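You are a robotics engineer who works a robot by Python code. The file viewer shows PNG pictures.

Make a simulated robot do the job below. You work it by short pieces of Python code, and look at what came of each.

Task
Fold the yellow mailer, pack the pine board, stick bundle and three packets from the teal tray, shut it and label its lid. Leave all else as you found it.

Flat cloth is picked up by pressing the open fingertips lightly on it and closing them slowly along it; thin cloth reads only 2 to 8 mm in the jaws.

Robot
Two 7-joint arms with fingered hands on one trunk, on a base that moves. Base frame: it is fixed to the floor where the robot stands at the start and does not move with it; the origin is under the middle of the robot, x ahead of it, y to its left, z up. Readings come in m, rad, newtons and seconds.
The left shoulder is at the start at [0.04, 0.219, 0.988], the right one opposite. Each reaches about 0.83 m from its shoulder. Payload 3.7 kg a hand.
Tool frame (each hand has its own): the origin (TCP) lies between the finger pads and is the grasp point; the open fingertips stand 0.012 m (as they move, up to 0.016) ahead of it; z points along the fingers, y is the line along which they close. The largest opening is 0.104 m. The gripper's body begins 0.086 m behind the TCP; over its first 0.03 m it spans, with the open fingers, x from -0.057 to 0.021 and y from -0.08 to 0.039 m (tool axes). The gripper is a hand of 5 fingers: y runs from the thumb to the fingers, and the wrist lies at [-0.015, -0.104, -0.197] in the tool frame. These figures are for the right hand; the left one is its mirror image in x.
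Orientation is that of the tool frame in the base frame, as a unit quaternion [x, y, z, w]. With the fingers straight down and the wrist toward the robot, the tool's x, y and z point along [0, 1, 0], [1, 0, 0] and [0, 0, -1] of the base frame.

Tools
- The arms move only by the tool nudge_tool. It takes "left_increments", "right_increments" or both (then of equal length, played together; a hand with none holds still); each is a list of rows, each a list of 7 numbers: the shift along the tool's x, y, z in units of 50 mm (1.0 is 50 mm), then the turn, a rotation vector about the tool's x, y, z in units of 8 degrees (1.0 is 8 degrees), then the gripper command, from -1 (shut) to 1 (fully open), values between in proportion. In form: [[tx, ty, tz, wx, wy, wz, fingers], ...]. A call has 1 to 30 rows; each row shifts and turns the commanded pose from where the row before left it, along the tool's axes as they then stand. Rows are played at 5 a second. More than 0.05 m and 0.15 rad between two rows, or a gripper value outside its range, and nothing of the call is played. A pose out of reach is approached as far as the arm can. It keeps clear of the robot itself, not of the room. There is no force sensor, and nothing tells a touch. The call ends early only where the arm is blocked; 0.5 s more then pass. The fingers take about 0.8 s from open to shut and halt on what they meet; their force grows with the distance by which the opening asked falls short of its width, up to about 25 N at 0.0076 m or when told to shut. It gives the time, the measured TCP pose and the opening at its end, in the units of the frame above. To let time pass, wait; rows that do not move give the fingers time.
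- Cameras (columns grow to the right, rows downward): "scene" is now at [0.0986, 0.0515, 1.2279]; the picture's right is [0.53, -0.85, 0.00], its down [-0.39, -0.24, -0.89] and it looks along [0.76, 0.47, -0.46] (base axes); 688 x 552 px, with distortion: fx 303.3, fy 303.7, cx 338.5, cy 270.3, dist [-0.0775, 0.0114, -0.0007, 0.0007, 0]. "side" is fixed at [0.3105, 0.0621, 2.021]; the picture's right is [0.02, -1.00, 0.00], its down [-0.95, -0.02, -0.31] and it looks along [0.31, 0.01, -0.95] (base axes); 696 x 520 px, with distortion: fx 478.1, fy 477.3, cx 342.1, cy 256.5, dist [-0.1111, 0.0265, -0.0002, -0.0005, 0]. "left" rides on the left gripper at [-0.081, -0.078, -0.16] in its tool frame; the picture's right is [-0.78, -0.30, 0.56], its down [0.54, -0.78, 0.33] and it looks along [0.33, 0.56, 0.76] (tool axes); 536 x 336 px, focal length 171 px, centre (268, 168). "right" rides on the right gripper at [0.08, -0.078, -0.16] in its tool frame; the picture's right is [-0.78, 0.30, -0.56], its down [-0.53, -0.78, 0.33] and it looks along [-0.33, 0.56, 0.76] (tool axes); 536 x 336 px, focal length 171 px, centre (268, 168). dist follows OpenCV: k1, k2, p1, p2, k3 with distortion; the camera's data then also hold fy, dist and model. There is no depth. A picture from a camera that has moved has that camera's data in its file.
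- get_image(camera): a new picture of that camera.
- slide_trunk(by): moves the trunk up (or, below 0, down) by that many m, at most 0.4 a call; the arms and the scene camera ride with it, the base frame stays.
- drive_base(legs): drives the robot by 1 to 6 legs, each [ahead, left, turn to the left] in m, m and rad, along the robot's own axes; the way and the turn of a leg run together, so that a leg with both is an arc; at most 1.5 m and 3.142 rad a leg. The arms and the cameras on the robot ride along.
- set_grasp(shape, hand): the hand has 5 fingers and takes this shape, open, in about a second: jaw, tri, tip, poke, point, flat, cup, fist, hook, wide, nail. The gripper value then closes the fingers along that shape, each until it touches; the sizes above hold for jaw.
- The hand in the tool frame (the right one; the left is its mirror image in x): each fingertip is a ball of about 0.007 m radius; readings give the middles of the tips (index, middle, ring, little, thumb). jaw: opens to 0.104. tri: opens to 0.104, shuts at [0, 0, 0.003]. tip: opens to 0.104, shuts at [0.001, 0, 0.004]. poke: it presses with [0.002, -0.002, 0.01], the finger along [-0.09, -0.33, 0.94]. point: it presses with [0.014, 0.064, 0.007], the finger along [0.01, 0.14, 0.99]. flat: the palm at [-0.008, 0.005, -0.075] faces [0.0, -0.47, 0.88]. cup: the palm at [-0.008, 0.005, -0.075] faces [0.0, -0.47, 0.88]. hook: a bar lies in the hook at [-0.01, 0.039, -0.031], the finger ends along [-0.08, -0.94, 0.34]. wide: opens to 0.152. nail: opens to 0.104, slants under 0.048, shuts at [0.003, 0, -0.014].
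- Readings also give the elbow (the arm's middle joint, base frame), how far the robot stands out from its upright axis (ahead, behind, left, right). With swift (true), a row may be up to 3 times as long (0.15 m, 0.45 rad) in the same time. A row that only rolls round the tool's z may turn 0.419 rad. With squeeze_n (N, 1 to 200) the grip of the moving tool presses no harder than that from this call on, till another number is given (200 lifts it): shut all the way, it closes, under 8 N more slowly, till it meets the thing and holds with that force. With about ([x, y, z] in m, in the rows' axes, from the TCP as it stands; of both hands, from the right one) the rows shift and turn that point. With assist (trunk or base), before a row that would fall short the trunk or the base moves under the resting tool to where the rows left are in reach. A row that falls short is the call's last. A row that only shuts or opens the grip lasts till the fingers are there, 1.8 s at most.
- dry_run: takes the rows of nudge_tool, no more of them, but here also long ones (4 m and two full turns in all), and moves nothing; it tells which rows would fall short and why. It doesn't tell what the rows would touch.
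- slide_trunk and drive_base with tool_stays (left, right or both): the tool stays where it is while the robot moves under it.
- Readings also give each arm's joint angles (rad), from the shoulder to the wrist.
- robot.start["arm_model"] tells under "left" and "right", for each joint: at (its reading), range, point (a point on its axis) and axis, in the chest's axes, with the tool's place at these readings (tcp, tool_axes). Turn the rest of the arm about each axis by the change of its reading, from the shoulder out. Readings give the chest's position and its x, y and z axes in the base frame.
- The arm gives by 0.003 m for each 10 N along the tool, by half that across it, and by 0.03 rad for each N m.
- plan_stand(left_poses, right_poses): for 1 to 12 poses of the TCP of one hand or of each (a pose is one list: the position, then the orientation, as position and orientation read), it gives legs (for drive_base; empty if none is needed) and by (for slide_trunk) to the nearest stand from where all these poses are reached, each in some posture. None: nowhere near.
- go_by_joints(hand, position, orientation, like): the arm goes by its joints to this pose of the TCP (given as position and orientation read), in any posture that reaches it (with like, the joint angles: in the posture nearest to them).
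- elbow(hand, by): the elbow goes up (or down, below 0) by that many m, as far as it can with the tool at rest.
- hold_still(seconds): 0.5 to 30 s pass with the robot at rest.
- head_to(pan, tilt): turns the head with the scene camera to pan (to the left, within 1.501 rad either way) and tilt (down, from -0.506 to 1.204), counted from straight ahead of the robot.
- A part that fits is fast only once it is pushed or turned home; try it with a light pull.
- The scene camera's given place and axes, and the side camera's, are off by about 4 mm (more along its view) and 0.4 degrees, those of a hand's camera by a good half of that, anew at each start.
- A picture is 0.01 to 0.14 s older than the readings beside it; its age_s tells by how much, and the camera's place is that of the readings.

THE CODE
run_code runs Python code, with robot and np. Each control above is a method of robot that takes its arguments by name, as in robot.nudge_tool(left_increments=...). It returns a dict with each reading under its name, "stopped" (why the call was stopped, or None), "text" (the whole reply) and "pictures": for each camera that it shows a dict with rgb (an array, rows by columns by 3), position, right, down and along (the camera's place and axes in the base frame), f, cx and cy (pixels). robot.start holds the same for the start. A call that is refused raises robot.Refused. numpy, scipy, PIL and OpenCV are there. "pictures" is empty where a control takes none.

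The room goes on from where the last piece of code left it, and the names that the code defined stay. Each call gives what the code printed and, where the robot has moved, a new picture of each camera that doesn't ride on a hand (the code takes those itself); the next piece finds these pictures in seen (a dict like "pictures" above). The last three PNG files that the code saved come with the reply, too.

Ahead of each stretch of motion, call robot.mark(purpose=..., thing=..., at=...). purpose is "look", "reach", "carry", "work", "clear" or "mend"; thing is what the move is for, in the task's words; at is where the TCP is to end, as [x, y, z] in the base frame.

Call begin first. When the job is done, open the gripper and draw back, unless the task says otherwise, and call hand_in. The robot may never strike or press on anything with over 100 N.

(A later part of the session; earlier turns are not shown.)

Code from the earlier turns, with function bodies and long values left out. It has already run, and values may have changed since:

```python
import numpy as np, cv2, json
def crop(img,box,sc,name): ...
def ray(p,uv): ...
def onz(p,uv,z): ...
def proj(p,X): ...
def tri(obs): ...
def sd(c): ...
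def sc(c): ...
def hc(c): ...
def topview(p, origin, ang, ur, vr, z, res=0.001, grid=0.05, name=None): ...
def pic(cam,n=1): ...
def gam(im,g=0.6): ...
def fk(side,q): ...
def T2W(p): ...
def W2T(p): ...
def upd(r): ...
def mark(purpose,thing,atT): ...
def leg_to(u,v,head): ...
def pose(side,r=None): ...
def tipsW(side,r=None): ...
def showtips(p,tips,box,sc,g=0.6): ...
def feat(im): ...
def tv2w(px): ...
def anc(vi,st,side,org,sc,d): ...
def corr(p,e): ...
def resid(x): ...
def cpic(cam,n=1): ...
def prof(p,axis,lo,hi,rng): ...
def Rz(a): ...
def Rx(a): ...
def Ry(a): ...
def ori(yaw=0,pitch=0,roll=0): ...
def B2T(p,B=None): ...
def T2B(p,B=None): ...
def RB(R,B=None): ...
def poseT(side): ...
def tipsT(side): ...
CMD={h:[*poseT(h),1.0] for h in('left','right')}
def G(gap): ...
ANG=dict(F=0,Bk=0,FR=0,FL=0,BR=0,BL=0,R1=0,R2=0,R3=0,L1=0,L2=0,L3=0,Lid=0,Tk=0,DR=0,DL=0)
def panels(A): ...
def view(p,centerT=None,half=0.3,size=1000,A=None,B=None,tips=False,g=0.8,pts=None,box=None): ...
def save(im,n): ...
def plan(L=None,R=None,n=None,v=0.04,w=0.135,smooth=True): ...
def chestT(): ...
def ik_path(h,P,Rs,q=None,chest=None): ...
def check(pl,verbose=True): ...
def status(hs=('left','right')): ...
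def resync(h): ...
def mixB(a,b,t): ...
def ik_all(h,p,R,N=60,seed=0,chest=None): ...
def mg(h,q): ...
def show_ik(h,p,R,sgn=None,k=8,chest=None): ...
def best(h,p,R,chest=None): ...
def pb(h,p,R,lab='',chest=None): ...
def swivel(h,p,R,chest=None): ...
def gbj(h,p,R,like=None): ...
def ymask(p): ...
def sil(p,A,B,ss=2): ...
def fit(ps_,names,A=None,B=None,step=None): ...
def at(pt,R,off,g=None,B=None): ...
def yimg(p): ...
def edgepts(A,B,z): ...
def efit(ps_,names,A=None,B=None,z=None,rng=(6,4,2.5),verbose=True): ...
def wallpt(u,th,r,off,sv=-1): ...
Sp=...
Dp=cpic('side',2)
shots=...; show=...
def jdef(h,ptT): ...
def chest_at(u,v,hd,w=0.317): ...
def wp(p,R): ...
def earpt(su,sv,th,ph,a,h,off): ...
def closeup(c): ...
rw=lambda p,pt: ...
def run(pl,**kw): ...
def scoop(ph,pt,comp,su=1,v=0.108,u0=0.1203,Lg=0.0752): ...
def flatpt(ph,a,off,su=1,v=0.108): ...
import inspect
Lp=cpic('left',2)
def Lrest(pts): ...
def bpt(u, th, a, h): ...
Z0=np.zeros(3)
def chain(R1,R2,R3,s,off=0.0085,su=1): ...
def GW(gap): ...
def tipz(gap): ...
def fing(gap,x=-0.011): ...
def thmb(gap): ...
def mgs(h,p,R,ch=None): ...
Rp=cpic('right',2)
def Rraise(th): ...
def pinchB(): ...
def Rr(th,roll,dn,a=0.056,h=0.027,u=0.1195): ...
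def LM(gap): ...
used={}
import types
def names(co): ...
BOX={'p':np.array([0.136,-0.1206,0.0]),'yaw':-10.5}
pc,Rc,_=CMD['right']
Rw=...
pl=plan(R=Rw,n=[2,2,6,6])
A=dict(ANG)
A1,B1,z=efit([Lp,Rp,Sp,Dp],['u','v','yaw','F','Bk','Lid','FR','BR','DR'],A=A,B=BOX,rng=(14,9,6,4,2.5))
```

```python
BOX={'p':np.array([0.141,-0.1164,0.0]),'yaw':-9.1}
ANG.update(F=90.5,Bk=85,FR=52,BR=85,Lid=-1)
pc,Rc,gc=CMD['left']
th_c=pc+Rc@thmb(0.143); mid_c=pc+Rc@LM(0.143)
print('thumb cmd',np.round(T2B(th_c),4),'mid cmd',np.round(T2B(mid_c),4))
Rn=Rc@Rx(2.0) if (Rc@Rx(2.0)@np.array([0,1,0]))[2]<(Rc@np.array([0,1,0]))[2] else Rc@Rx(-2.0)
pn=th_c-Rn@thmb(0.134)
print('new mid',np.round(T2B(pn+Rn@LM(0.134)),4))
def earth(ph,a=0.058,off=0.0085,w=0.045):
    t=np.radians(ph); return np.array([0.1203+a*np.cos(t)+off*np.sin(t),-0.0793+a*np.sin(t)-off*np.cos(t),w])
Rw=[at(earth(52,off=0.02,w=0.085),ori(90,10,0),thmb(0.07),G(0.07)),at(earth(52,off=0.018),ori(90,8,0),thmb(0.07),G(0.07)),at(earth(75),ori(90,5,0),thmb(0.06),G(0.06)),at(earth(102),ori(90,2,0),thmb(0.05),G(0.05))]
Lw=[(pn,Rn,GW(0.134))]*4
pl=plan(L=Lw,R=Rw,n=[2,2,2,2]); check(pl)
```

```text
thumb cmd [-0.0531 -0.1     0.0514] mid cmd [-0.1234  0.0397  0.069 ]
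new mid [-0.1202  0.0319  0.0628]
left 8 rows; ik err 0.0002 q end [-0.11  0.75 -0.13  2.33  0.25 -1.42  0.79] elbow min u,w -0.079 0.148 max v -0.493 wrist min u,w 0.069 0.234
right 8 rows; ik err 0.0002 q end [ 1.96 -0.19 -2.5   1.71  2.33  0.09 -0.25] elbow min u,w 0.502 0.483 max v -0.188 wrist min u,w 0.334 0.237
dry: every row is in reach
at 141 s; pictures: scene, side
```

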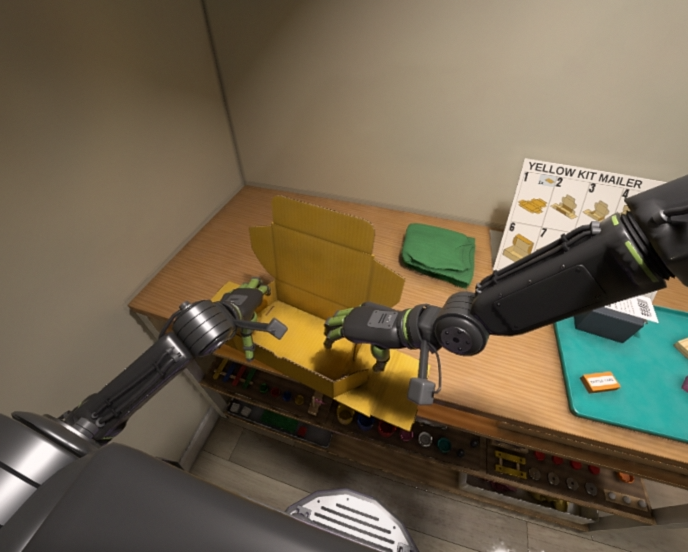

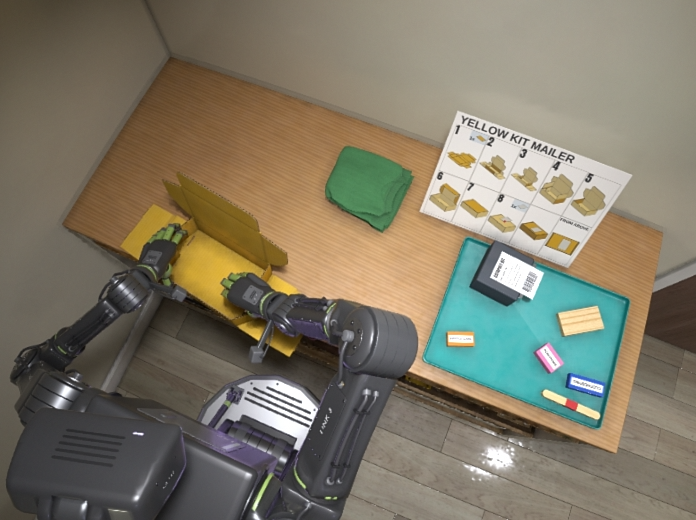

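```python
pn=th_c-Rn@thmb(0.137)
Lw=[(pn,Rn,GW(0.137))]*4
mark('mend','front right ear and back wall of the yellow mailer',Rw[-1][0])
pl=plan(L=Lw,R=Rw,n=[2,2,2,2]); run(pl)
print([np.round(T2B(t),4) for t in tipsT('left')]); print([np.round(T2B(t),4) for t in tipsT('right')])
shots(2)
A=dict(ANG); A.update(FR=98,Bk=88)
A1,B1,z=efit([Lp,Rp,Sp,Dp],['u','v','yaw','F','Bk','Lid','FR','BR','BL'],A=A,B=BOX,rng=(9,6,4,2.5))
show(A1,B1,'R')
save(view(Lp,B2T([-0.12,0.03,0.07],B1),half=0.06,A=A1,B=B1,tips=True),'b.png')
```

```text
TEXT: ["left joints allow a turn about the tool's z of: [4.189, -1.396]", "right joints allow a turn about the tool's z of: [0.175, -1.92]"]
left T [ 0.0532 -0.1326  0.0563] err mm [-1.8  0.3  6.2] deg [1.3 0.2 0.6] gap 0.1435 q [-0.113, 0.75, -0.127, 2.344, 0.227, -1.422, 0.799] elbow [-0.08 -0.49  0.15]
right T [ 0.2231 -0.1532  0.0506] err mm [ 1.7 -2.8 -1.5] deg [0.4 0.1 0.1] gap 0.0489 q [1.934, -0.164, -2.484, 1.723, 2.651, 0.091, -0.611] elbow [ 0.51 -0.19  0.47]
[array([-0.1075,  0.0391,  0.0728]), array([-0.1268,  0.0389,  0.0777]), array([-0.1382,  0.0244,  0.0727]), array([-0.1508,  0.0122,  0.0925]), array([-0.0554, -0.0969,  0.0559])]
[array([ 0.0551, -0.0297,  0.0472]), array([ 0.0544, -0.0121,  0.0475]), array([0.0539, 0.0033, 0.0518]), array([0.0522, 0.0194, 0.0642]), array([ 0.1188, -0.0233,  0.0469])]
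efit [ 0.1414 -0.1166  0.    ] -8.93 z 0.0015 {'F': 91.8, 'Bk': 88.0, 'Lid': -0.9, 'FR': 108.5, 'BR': 84.5, 'BL': 77.8} n [190, 279, 343, 285] med 0.66
at 143 s; pictures: scene, side, a.png, b.png
```

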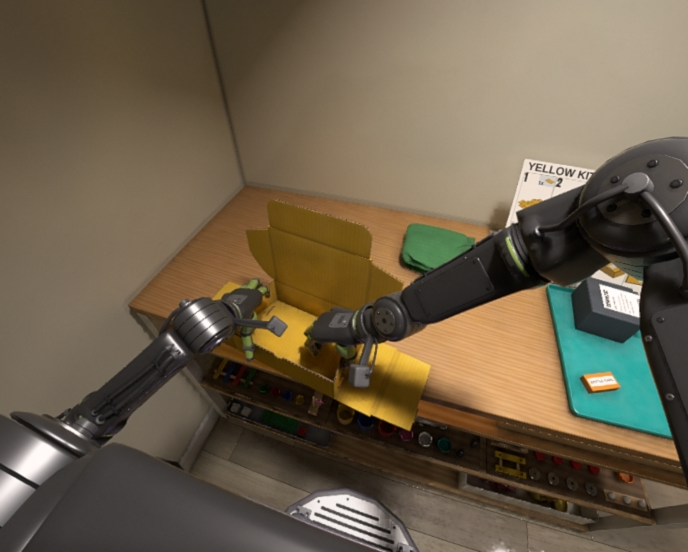

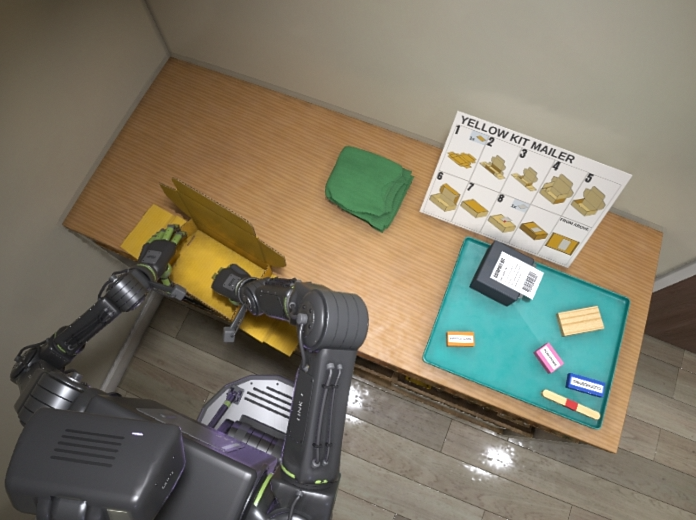

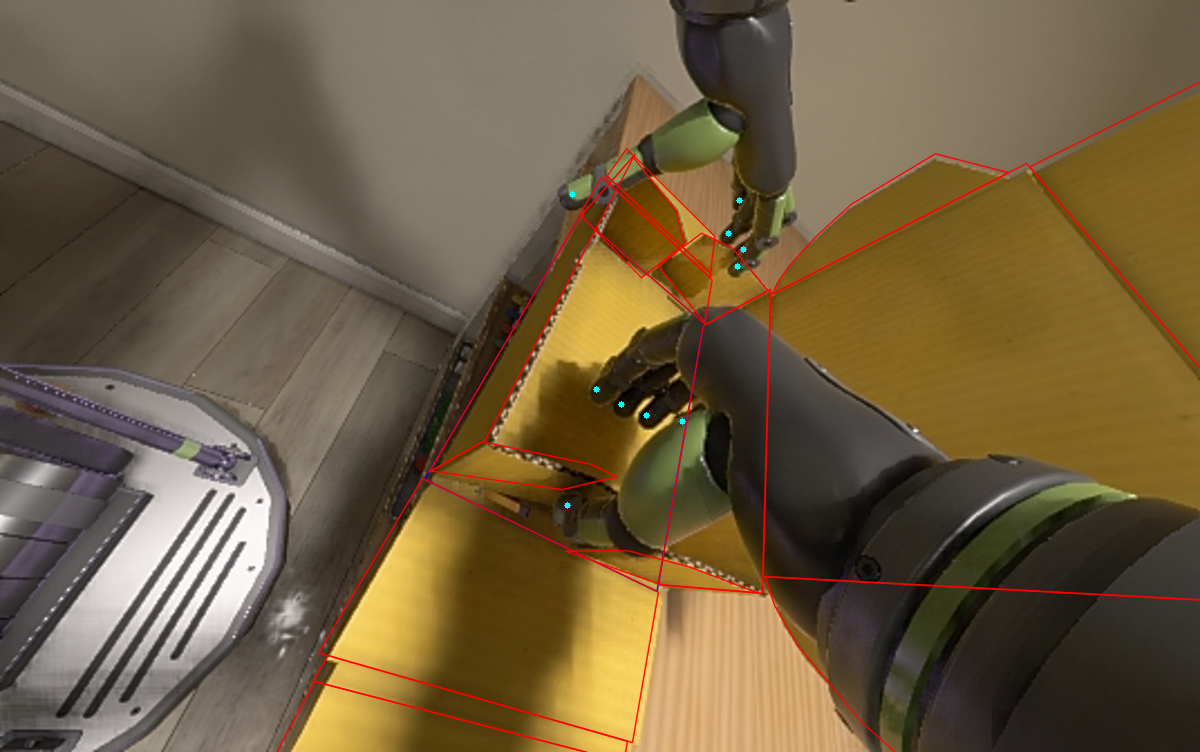

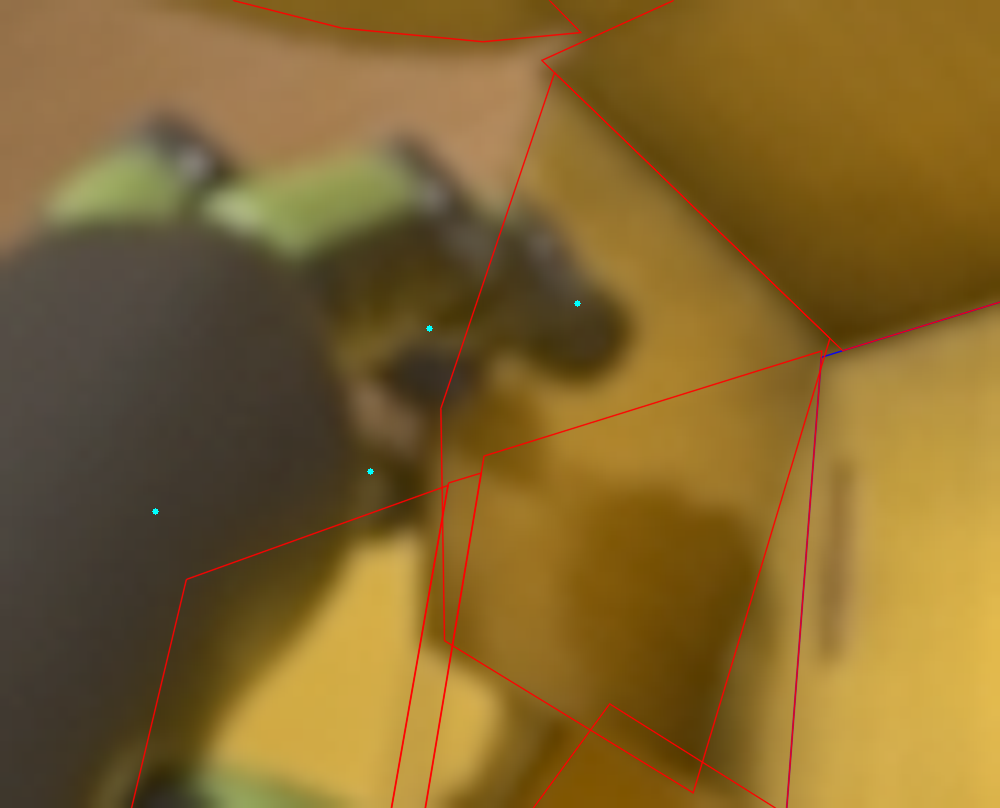

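```python
BOX={'p':np.array([0.1414,-0.1166,0.0]),'yaw':-8.95}
ANG.update(F=91,Bk=88,FR=100,BR=85,BL=78,Lid=-1)
def fw(uw,v,yaw,pt,gap,roll=0,su=1):
    off=fing(gap)*np.array([su,1,1])
    return at([uw[0],v,uw[1]],ori(su*yaw,pt,su*roll),off,GW(gap))
def rollpath(su=1):
    S=lambda u,w: (su*u,w)
    return [fw(S(0.305,0.03),-0.052,87,45,0.152,su=su),
      fw(S(0.30,-0.018),-0.052,87,50,0.152,su=su),
      fw(S(0.259,-0.018),-0.052,87,50,0.152,su=su),
      fw(chain(10,4,4,.054,su=su)-[0,0.006],-0.052,87,50,0.152,su=su),
      fw(chain(25,11,10,.054,su=su),-0.052,88,48,0.152,su=su),
      fw(chain(42,19,17,.053,su=su),-0.048,90,45,0.125,su=su),
      fw(chain(60,27,24,.052,su=su),-0.03,90,42,0.10,su=su),
      fw(chain(75,35,32,.051,su=su),-0.008,90,40,0.08,su=su),
      fw(chain(84,46,43,.049,su=su),-0.002,90,36,0.062,su=su),
      fw(chain(89,62,60,.047,su=su),-0.002,90,13,0.047,su=su),
      fw(chain(90,75,75,.045,su=su),-0.002,90,0,0.032,su=su),
      fw(chain(90,84,88,.043,su=su),-0.002,90,-2,0.017,su=su)]
RP=rollpath()
for p_,R_,g_ in RP:
    gap=0.152*(g_+1)/2
    print(np.round(T2B(p_+R_@fing(gap)),3),np.round(T2B(p_+R_@thmb(gap)),3),end=' | '); pb('right',p_,R_)
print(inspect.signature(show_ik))
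show_ik('right',RP[2][0],RP[2][1])
show_ik('right',RP[7][0],RP[7][1])
show_ik('right',RP[10][0],RP[10][1])
```

```text
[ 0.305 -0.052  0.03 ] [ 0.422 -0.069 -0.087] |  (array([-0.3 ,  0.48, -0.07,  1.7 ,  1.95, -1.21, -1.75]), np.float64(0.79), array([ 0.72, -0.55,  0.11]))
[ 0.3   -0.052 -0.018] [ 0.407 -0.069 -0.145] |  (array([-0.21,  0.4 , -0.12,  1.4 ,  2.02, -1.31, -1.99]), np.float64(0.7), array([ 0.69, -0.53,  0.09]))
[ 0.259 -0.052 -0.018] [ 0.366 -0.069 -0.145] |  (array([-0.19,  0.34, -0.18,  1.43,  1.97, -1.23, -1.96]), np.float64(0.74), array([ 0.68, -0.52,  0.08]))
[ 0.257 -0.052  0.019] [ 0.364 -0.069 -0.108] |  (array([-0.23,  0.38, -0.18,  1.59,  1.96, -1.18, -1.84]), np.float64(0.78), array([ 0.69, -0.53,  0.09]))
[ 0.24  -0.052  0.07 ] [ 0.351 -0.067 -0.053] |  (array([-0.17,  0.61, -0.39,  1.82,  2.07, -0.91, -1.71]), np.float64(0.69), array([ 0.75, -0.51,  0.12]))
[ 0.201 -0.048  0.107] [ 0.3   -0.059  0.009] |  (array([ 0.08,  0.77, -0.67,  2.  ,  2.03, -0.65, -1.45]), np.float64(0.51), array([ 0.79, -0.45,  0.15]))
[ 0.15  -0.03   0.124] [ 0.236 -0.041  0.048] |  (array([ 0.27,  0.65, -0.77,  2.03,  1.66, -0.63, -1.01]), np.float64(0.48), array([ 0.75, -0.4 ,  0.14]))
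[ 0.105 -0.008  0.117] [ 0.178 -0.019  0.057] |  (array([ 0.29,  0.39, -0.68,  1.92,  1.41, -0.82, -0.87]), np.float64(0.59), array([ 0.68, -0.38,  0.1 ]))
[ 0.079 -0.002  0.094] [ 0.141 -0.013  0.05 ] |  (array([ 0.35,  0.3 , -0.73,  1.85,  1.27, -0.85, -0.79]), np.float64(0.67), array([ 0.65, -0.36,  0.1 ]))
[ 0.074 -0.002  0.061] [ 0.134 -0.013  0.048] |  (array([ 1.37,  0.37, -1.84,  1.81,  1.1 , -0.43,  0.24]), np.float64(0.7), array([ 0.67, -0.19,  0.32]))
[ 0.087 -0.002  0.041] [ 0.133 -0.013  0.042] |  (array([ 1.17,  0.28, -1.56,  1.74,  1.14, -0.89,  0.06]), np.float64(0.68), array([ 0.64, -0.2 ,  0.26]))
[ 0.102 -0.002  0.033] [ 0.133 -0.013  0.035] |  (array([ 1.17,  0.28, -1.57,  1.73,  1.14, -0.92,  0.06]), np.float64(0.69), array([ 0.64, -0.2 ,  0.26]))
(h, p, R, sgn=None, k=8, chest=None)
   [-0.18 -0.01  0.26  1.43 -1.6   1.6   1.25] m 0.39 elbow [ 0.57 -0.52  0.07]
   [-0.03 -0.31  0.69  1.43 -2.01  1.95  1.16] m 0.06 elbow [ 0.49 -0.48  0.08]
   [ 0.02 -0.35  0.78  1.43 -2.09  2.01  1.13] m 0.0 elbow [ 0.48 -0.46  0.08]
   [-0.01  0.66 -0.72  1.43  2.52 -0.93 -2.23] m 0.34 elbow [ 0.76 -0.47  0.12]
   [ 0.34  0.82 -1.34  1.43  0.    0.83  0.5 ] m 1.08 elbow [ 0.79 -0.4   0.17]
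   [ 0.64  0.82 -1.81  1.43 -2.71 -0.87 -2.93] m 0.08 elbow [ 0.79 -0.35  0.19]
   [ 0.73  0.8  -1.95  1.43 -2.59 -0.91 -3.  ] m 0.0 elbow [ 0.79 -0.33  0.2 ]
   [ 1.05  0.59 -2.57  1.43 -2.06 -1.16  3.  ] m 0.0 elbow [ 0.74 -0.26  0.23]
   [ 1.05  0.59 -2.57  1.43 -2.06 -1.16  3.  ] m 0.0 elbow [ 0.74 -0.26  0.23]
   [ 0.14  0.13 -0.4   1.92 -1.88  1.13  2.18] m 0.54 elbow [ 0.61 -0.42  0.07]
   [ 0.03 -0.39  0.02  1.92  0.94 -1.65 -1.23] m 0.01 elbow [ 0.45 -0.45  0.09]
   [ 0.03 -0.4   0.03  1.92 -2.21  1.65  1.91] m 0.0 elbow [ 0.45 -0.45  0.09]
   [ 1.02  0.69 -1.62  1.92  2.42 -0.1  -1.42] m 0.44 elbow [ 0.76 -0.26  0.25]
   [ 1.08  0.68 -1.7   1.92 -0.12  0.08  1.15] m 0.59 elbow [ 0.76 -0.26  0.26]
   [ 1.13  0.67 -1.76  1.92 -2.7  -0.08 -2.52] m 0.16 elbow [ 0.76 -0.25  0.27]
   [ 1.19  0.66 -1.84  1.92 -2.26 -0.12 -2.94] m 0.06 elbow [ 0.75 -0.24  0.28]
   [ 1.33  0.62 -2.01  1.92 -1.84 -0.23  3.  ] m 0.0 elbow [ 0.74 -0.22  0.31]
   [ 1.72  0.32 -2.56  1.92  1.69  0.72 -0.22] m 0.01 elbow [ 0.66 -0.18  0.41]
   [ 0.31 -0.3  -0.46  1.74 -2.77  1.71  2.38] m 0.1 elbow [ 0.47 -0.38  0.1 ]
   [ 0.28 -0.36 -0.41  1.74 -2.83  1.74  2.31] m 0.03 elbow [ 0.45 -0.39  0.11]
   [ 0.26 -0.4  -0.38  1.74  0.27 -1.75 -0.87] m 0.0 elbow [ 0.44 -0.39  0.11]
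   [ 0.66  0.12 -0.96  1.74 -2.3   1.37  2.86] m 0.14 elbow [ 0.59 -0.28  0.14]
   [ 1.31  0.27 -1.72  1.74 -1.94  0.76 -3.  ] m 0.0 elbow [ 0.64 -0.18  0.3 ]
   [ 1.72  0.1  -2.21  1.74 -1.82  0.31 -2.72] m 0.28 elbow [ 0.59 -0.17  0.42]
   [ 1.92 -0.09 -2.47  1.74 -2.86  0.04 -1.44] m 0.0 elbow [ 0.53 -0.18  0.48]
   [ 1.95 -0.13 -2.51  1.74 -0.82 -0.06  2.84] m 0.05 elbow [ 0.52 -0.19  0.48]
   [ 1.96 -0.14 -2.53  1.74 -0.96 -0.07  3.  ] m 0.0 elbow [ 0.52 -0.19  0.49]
at 143 s; pictures: none, as the robot has not moved
```

```python
mark('clear','front right ear of the yellow mailer',B2T([0.13,-0.025,0.11]))
Rw=[at([0.145,-0.026,0.052],ori(90,2,0),thmb(0.05),G(0.05))]
run(plan(R=Rw,n=[2]))
shots(2)
A=dict(ANG); A.update(FR=90)
A1,B1,z=efit([Lp,Rp,Sp,Dp],['u','v','yaw','F','Bk','FR','BR'],A=A,B=BOX,rng=(9,6,4,2.5))
save(view(Rp,B2T([0.12,-0.0,0.04],B1),half=0.1,A=A1,B=B1,tips=True),'a.png')
save(view(Sp,B2T([0.12,-0.0,0.04],B1),half=0.12,A=A1,B=B1,tips=True),'b.png')
```

```text
TEXT: ["right joints allow a turn about the tool's z of: [0.175, -2.967]"]
right T [ 0.2501 -0.1605  0.0589] err mm [ 0.9 -0.6 -0.2] deg [ 0.3  0.2 -0.2] gap 0.0498 q [1.976, -0.098, -2.499, 1.826, 2.625, 0.122, -0.611] elbow [ 0.53 -0.19  0.49]
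efit [ 0.1415 -0.117   0.    ] -8.94 z 0.0015 {'F': 88.9, 'Bk': 88.0, 'FR': 81.7, 'BR': 89.0} n [190, 296, 347, 287] med 0.58
at 144 s; pictures: scene, side, a.png, b.png
```

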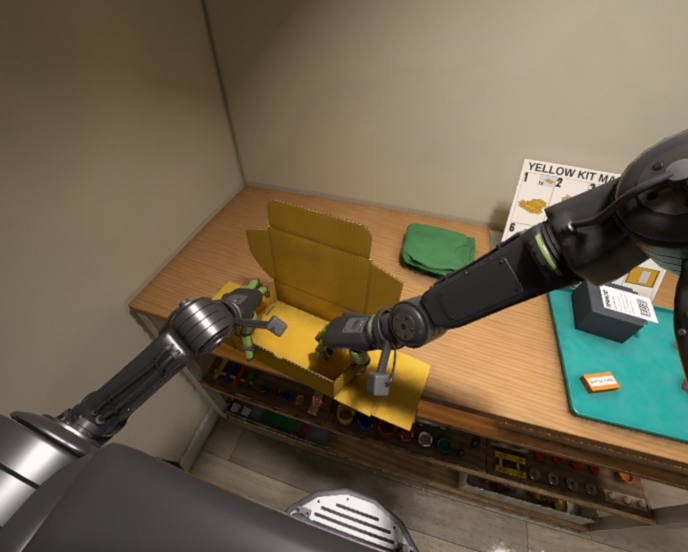

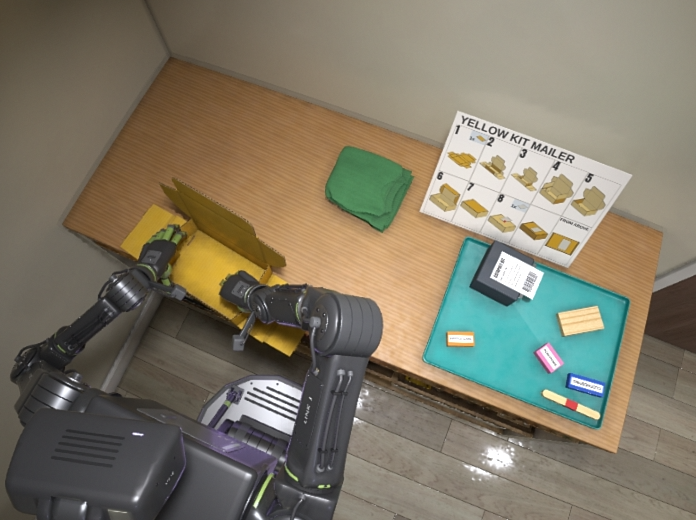

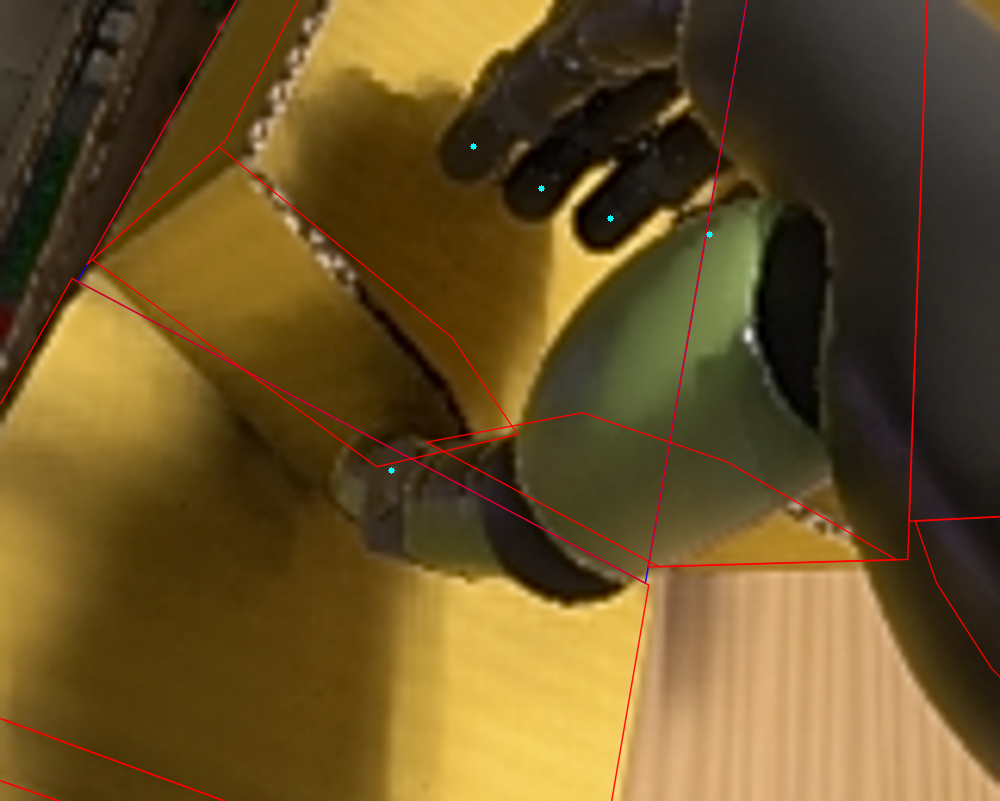

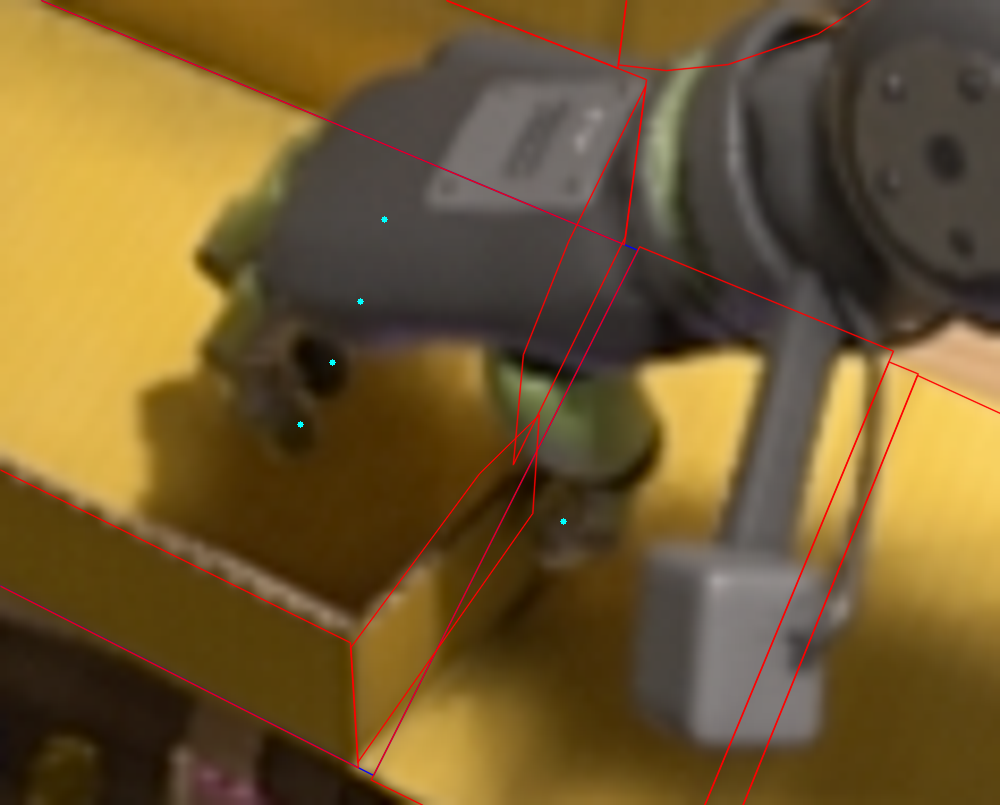

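```python
BOX={'p':np.array([0.1415,-0.1168,0.0]),'yaw':-8.95}
gq=0.04
Rw=[at(earth(100,0.057,w=0.05),ori(88,0,2),thmb(gq),G(gq)),at(earth(130,0.057,w=0.05),ori(82,-2,5),thmb(gq),G(gq)),at(earth(155,0.057,w=0.05),ori(76,-4,7),thmb(gq),G(gq)),at(earth(176,0.057,w=0.05),ori(72,-5,8),thmb(gq),G(gq))]
for p_,R_,g_ in Rw: print(np.round(T2B(p_+R_@thmb(gq)),3),np.round(T2B(p_+R_@fing(gq,0.006)),3))
pl=plan(R=Rw,n=[2,2,2,2]); check(pl)
```

```text
[ 0.119 -0.022  0.05 ] [ 0.065 -0.026  0.049]
[ 0.09 -0.03  0.05] [ 0.036 -0.029  0.048]
[ 0.072 -0.048  0.05 ] [ 0.018 -0.041  0.046]
[ 0.064 -0.067  0.05 ] [ 0.011 -0.057  0.045]
right 8 rows; ik err 0.026 q end [ 2.06 -0.4  -2.52  1.62  2.85  0.04 -0.17] elbow min u,w 0.439 0.485 max v -0.188 wrist min u,w 0.277 0.252
dry: right hand would fall short: row 7, 8 (row 7: the arm would meet the robot's body; short by 0.008 m and 0.035 rad; another posture of the arm reaches the last pose; with assist the robot looks for a place from which the rows are in reach)
at 144 s; pictures: scene, side
```

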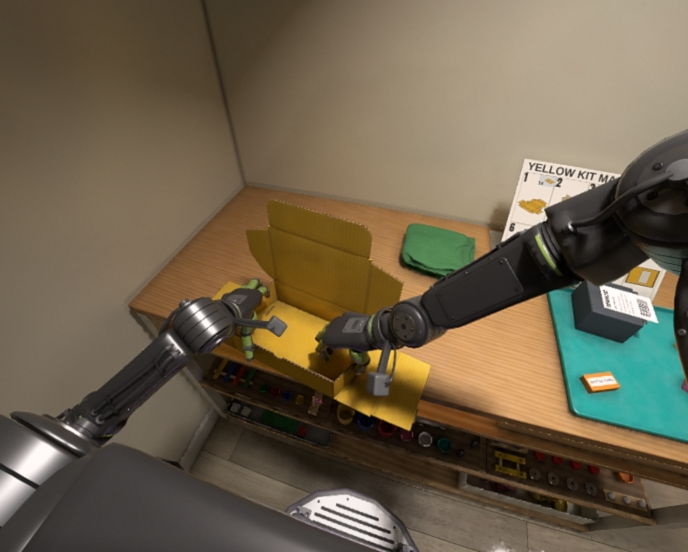

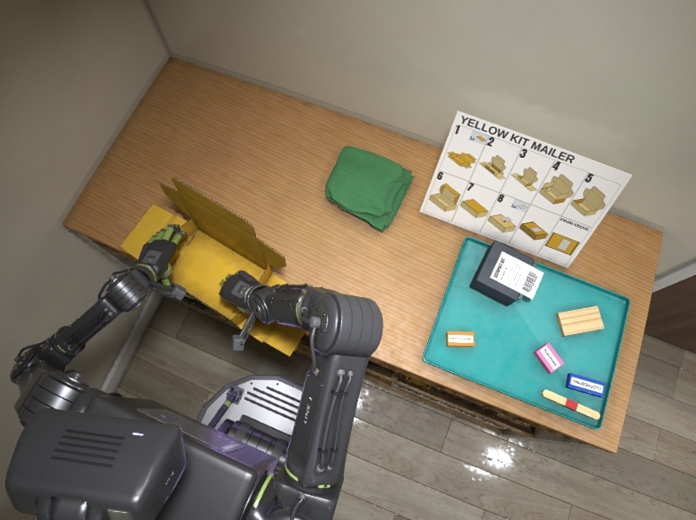

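```python
import dis
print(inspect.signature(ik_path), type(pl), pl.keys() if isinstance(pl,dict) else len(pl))
for yaw,pt,rl in [(90,-6,0),(90,-10,0),(90,-14,0),(90,-10,8),(90,-10,-8),(97,-6,0),(90,-4,10)]:
    pl=plan(R=[at(earth(92,0.057,w=0.052),ori(yaw,pt,rl),thmb(gq),G(gq))],n=[4]); print((yaw,pt,rl),end=' '); check(pl)
```

```text
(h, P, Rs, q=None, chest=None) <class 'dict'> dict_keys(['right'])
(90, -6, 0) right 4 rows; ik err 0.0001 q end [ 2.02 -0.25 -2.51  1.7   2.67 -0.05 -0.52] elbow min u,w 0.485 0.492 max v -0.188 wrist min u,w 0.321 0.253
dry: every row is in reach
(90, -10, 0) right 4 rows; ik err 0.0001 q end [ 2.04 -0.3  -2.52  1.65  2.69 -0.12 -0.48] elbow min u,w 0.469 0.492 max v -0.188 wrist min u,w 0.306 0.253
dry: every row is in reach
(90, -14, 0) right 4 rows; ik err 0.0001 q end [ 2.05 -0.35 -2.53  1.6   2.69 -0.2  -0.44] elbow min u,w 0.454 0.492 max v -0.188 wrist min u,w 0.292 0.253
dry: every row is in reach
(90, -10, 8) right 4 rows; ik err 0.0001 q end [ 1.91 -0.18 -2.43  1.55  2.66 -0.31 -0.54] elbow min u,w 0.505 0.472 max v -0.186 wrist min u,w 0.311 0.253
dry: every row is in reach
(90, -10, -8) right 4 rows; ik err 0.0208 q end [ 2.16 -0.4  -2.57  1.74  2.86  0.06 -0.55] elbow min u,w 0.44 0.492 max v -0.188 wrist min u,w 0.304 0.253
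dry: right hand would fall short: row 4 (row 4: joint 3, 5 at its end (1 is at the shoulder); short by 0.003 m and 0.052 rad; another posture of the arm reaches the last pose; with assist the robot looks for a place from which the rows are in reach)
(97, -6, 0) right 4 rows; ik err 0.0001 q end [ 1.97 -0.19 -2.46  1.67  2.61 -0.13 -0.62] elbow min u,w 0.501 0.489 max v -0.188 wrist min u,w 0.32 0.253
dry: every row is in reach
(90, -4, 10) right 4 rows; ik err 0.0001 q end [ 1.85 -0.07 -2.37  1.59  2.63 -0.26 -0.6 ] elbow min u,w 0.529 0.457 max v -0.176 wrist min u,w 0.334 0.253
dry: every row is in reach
at 144 s; pictures: scene, side
```

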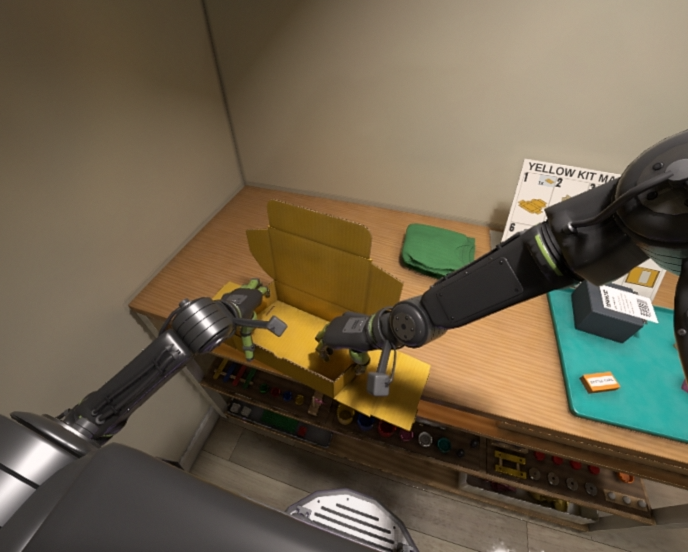

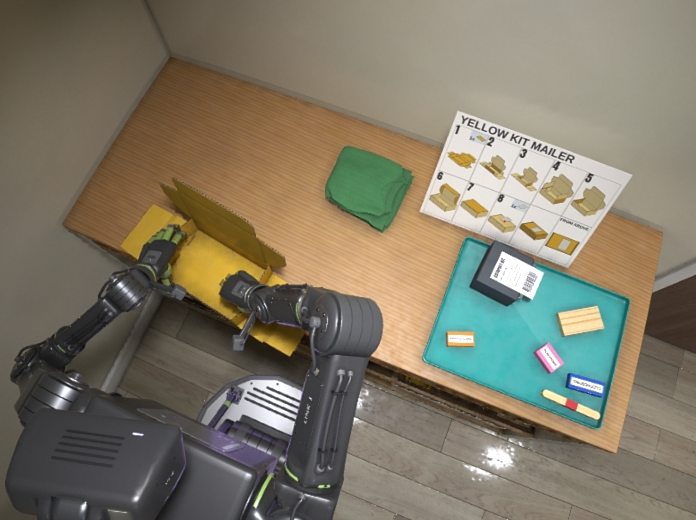

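```python
mark('mend','front right ear of the yellow mailer',B2T([0.04,-0.06,0.055]))
run(plan(R=[at(earth(100,0.057,w=0.051),ori(90,-4,9),thmb(gq),G(gq))],n=[3]))
r_=upd(robot.elbow(hand='right',by=-0.24)); print(r_['stopped']); status()
Rw=[at(earth(130,0.057,w=0.05),ori(82,-3,8),thmb(gq),G(gq)),at(earth(155,0.057,w=0.05),ori(76,-4,8),thmb(gq),G(gq)),at(earth(176,0.057,w=0.05),ori(72,-5,8),thmb(gq),G(gq))]
pl=plan(R=Rw,n=[2,2,2]); check(pl)
```

```text
TEXT: ["right joints allow a turn about the tool's z of: [0.175, -1.571]"]
right T [ 0.2303 -0.1518  0.0525] err mm [ 1.8 -0.  -2.6] deg [0.5 0.2 0.1] gap 0.036 q [1.859, -0.08, -2.368, 1.592, 2.573, -0.243, -0.539] elbow [ 0.53 -0.18  0.45]
None
left T [ 0.054  -0.1322  0.0575] err mm [-1.   0.8  7.4] deg [1.6 0.2 0.8] gap 0.1371 q [-0.113, 0.75, -0.124, 2.347, 0.227, -1.424, 0.801] elbow [-0.08 -0.49  0.15]
right T [ 0.2302 -0.1529  0.0544] err mm [ 1.6 -1.  -0.7] deg [ 0.4  0.1 -0.1] gap 0.0385 q [0.993, 0.155, -1.278, 1.588, 1.197, -1.18, -0.093] elbow [ 0.6  -0.22  0.22]
right 6 rows; ik err 0.0002 q end [ 0.96 -0.   -1.34  1.62  0.86 -1.22  0.43] elbow min u,w 0.553 0.203 max v -0.215 wrist min u,w 0.267 0.253
dry: every row is in reach
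at 147 s; pictures: scene, side
```

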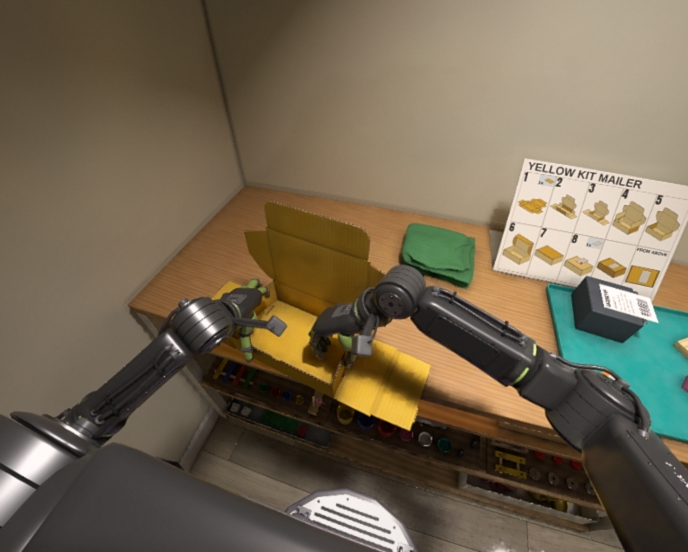

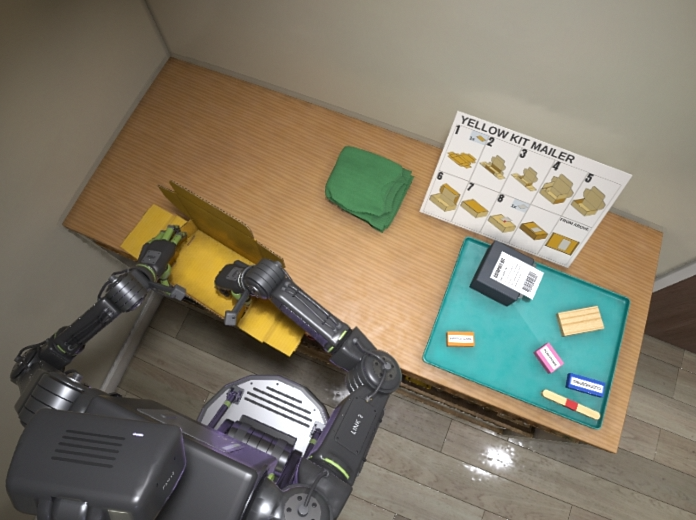

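```python
print([np.round(T2B(t),4) for t in tipsT('left')])
run(pl)
print([np.round(T2B(t),4) for t in tipsT('left')]); print([np.round(T2B(t),4) for t in tipsT('right')])
shots(2)
A=dict(ANG); A.update(FR=170)
A1,B1,z=efit([Lp,Rp,Sp,Dp],['u','v','yaw','F','Bk','BR','BL'],A=A,B=BOX,rng=(9,6,4,2.5))
show(A1,B1,'LR')
save(view(Lp,B2T([-0.12,0.03,0.07],B1),half=0.06,A=A1,B=B1,tips=True),'c.png')
```

```text
[array([-0.1078,  0.0401,  0.0715]), array([-0.1264,  0.0386,  0.0755]), array([-0.1369,  0.0221,  0.0706]), array([-0.1469,  0.0093,  0.0875]), array([-0.0543, -0.0986,  0.0572])]
TEXT: ["right joints allow a turn about the tool's z of: [1.047, -1.571]"]
right T [ 0.1733 -0.1787  0.0526] err mm [ 3.2  1.2 -1. ] deg [0.3 0.1 0.1] gap 0.0405 q [0.948, 0.012, -1.33, 1.634, 0.852, -1.223, 0.419] elbow [ 0.56 -0.23  0.2 ]
[array([-0.1076,  0.0401,  0.0714]), array([-0.1262,  0.0386,  0.0753]), array([-0.1368,  0.0221,  0.0703]), array([-0.1468,  0.0094,  0.0872]), array([-0.0557, -0.0998,  0.0567])]
[array([ 0.015 , -0.0548,  0.0475]), array([ 0.0187, -0.0388,  0.0445]), array([ 0.0243, -0.0221,  0.0463]), array([ 0.0259, -0.0064,  0.0563]), array([ 0.0683, -0.0647,  0.0537])]
efit [ 0.1409 -0.1171  0.    ] -9.44 z 0.0015 {'F': 86.9, 'Bk': 89.9, 'BR': 89.6, 'BL': 78.8} n [175, 288, 301, 382] med 0.74
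at 149 s; pictures: scene, side, a.png, b.png, c.png
```

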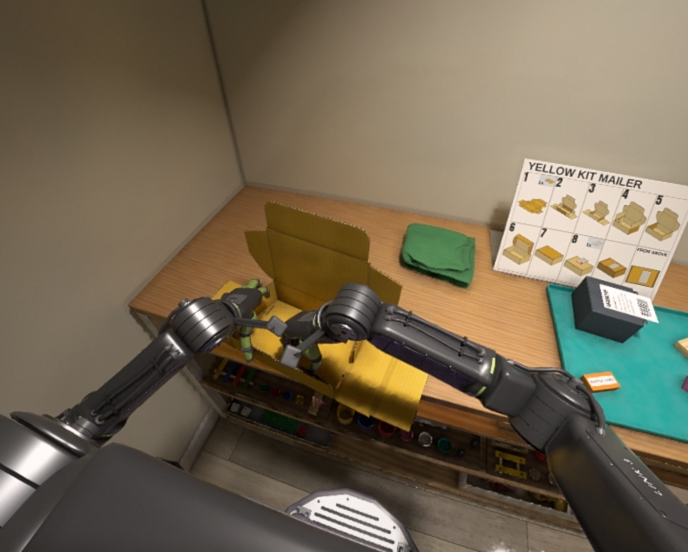

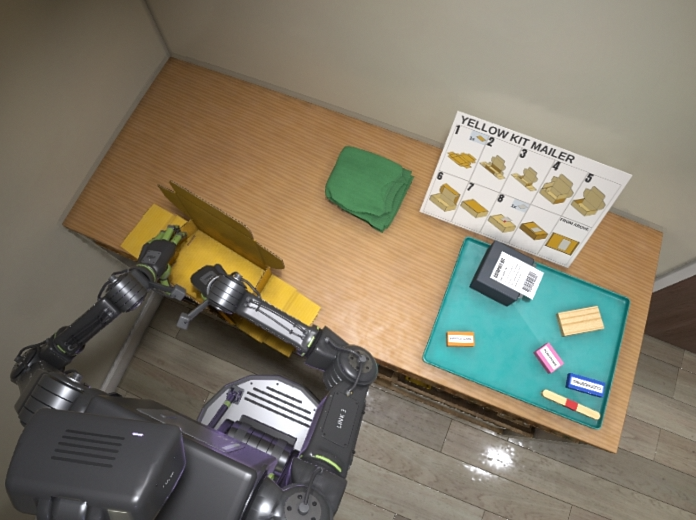

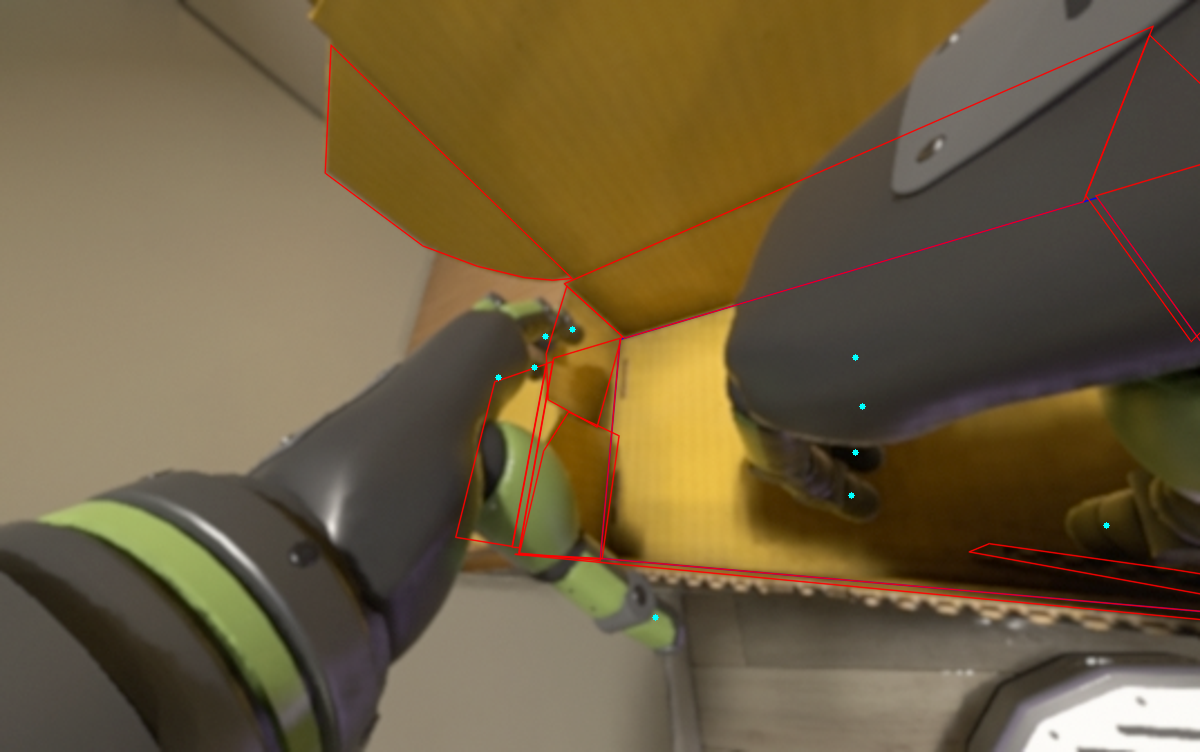

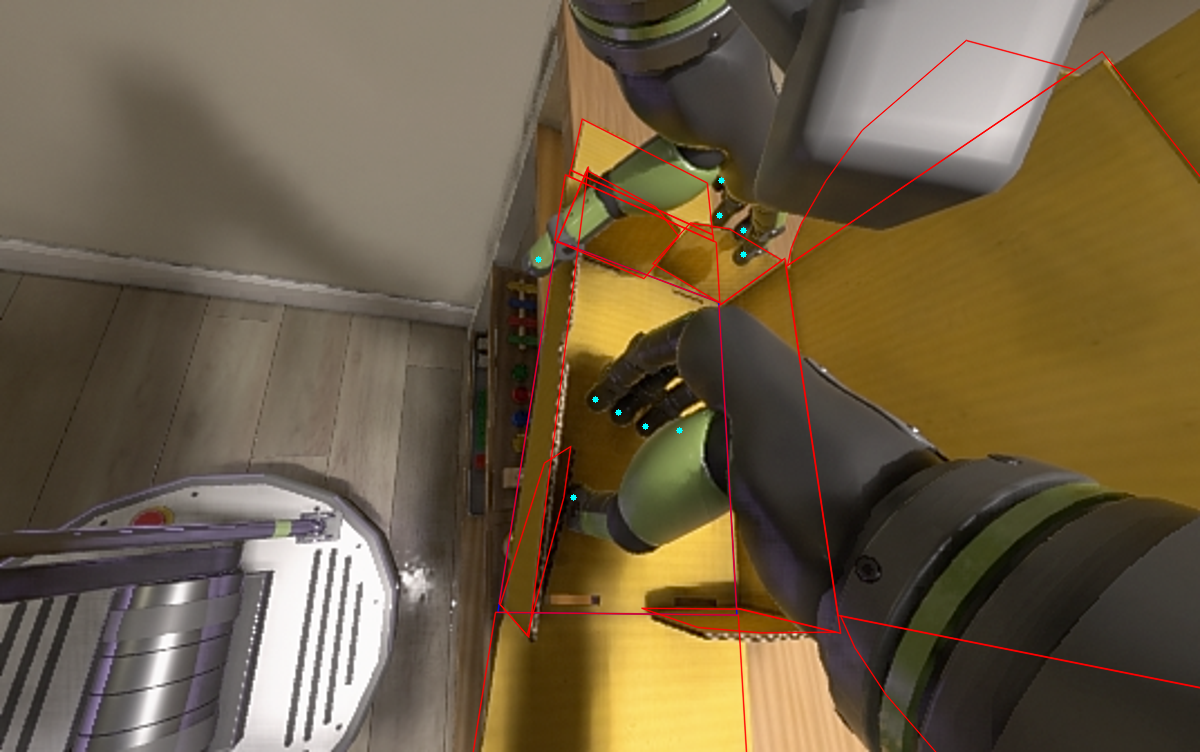

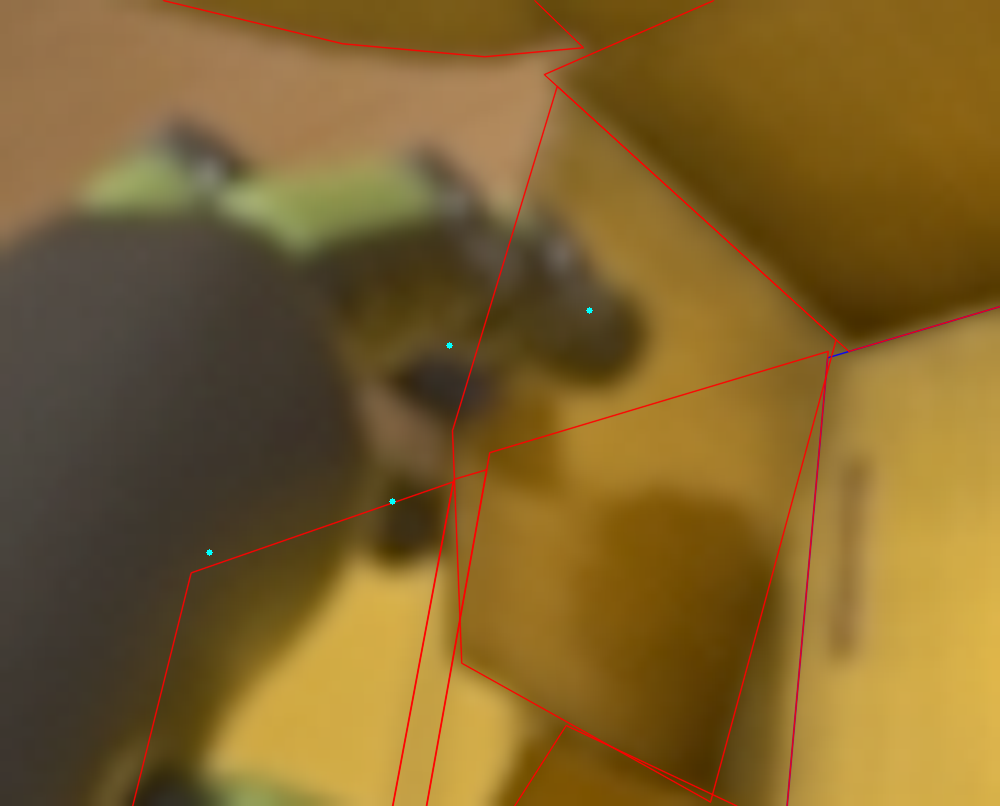

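```python
BOX={'p':np.array([0.1411,-0.117,0.0]),'yaw':-9.3}
mark('reach','right side flap of the yellow mailer',B2T([0.31,-0.063,-0.08]))
Rw=[at(earth(145,0.057,w=0.052),ori(78,-3,6),thmb(gq),G(gq)),at(earth(105,0.057,w=0.06),ori(84,0,3),thmb(gq),G(gq)),at([0.135,-0.03,0.10],ori(86,5,0),thmb(gq),G(gq)),at([0.20,-0.05,0.115],ori(87,15,0),Z0,G(0.07)),at([0.29,-0.063,0.09],ori(87,28,0),Z0,1.0)]
pl=plan(R=Rw,n=[2,2,2,3,3]); check(pl); run(pl)
upd(robot.set_grasp(shape='wide',hand='right')); CMD['right'][2]=1.0
print([np.round(T2B(t),4) for t in tipsT('left')]); print([np.round(T2B(t),4) for t in tipsT('right')])
shots(2)
A=dict(ANG); A.update(FR=90,BR=87,F=90,Bk=89)
A1,B1,z=efit([Lp,Rp,Sp,Dp],['u','v','yaw','F','Bk','FR','BR','BL'],A=A,B=BOX,rng=(9,6,4,2.5))
show(A1,B1,'LRS')
```

```text
right 12 rows; ik err 0.0002 q end [ 0.62  1.14 -1.19  2.29  1.56 -0.38 -0.67] elbow min u,w 0.553 0.202 max v -0.218 wrist min u,w 0.268 0.215
dry: every row is in reach
TEXT: ["right joints allow a turn about the tool's z of: [0.0, -4.014]"]
right T [ 0.4179 -0.2266  0.086 ] err mm [ 0.8 -0.6 -4. ] deg [ 0.2 -0.4 -0.2] gap 0.1032 q [0.6, 1.138, -1.183, 2.292, 1.543, -0.377, -0.663] elbow [ 0.86 -0.39  0.26]
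[array([-0.107 ,  0.0391,  0.0739]), array([-0.1253,  0.0366,  0.0763]), array([-0.1378,  0.0262,  0.0764]), array([-0.1483,  0.0126,  0.0951]), array([-0.0526, -0.1   ,  0.0582])]
[array([ 0.2241, -0.0659,  0.1361]), array([ 0.2258, -0.0495,  0.1329]), array([ 0.227 , -0.0325,  0.1389]), array([ 0.2425, -0.0159,  0.1503]), array([ 0.3708, -0.0676,  0.0597])]
efit [ 0.1398 -0.1171  0.    ] -9.54 z 0.0015 {'F': 87.4, 'Bk': 89.9, 'FR': 83.3, 'BR': 88.0, 'BL': 80.7} n [248, 491, 367, 422] med 0.63
at 154 s; pictures: scene, side, a.png, b.png, c.png
```

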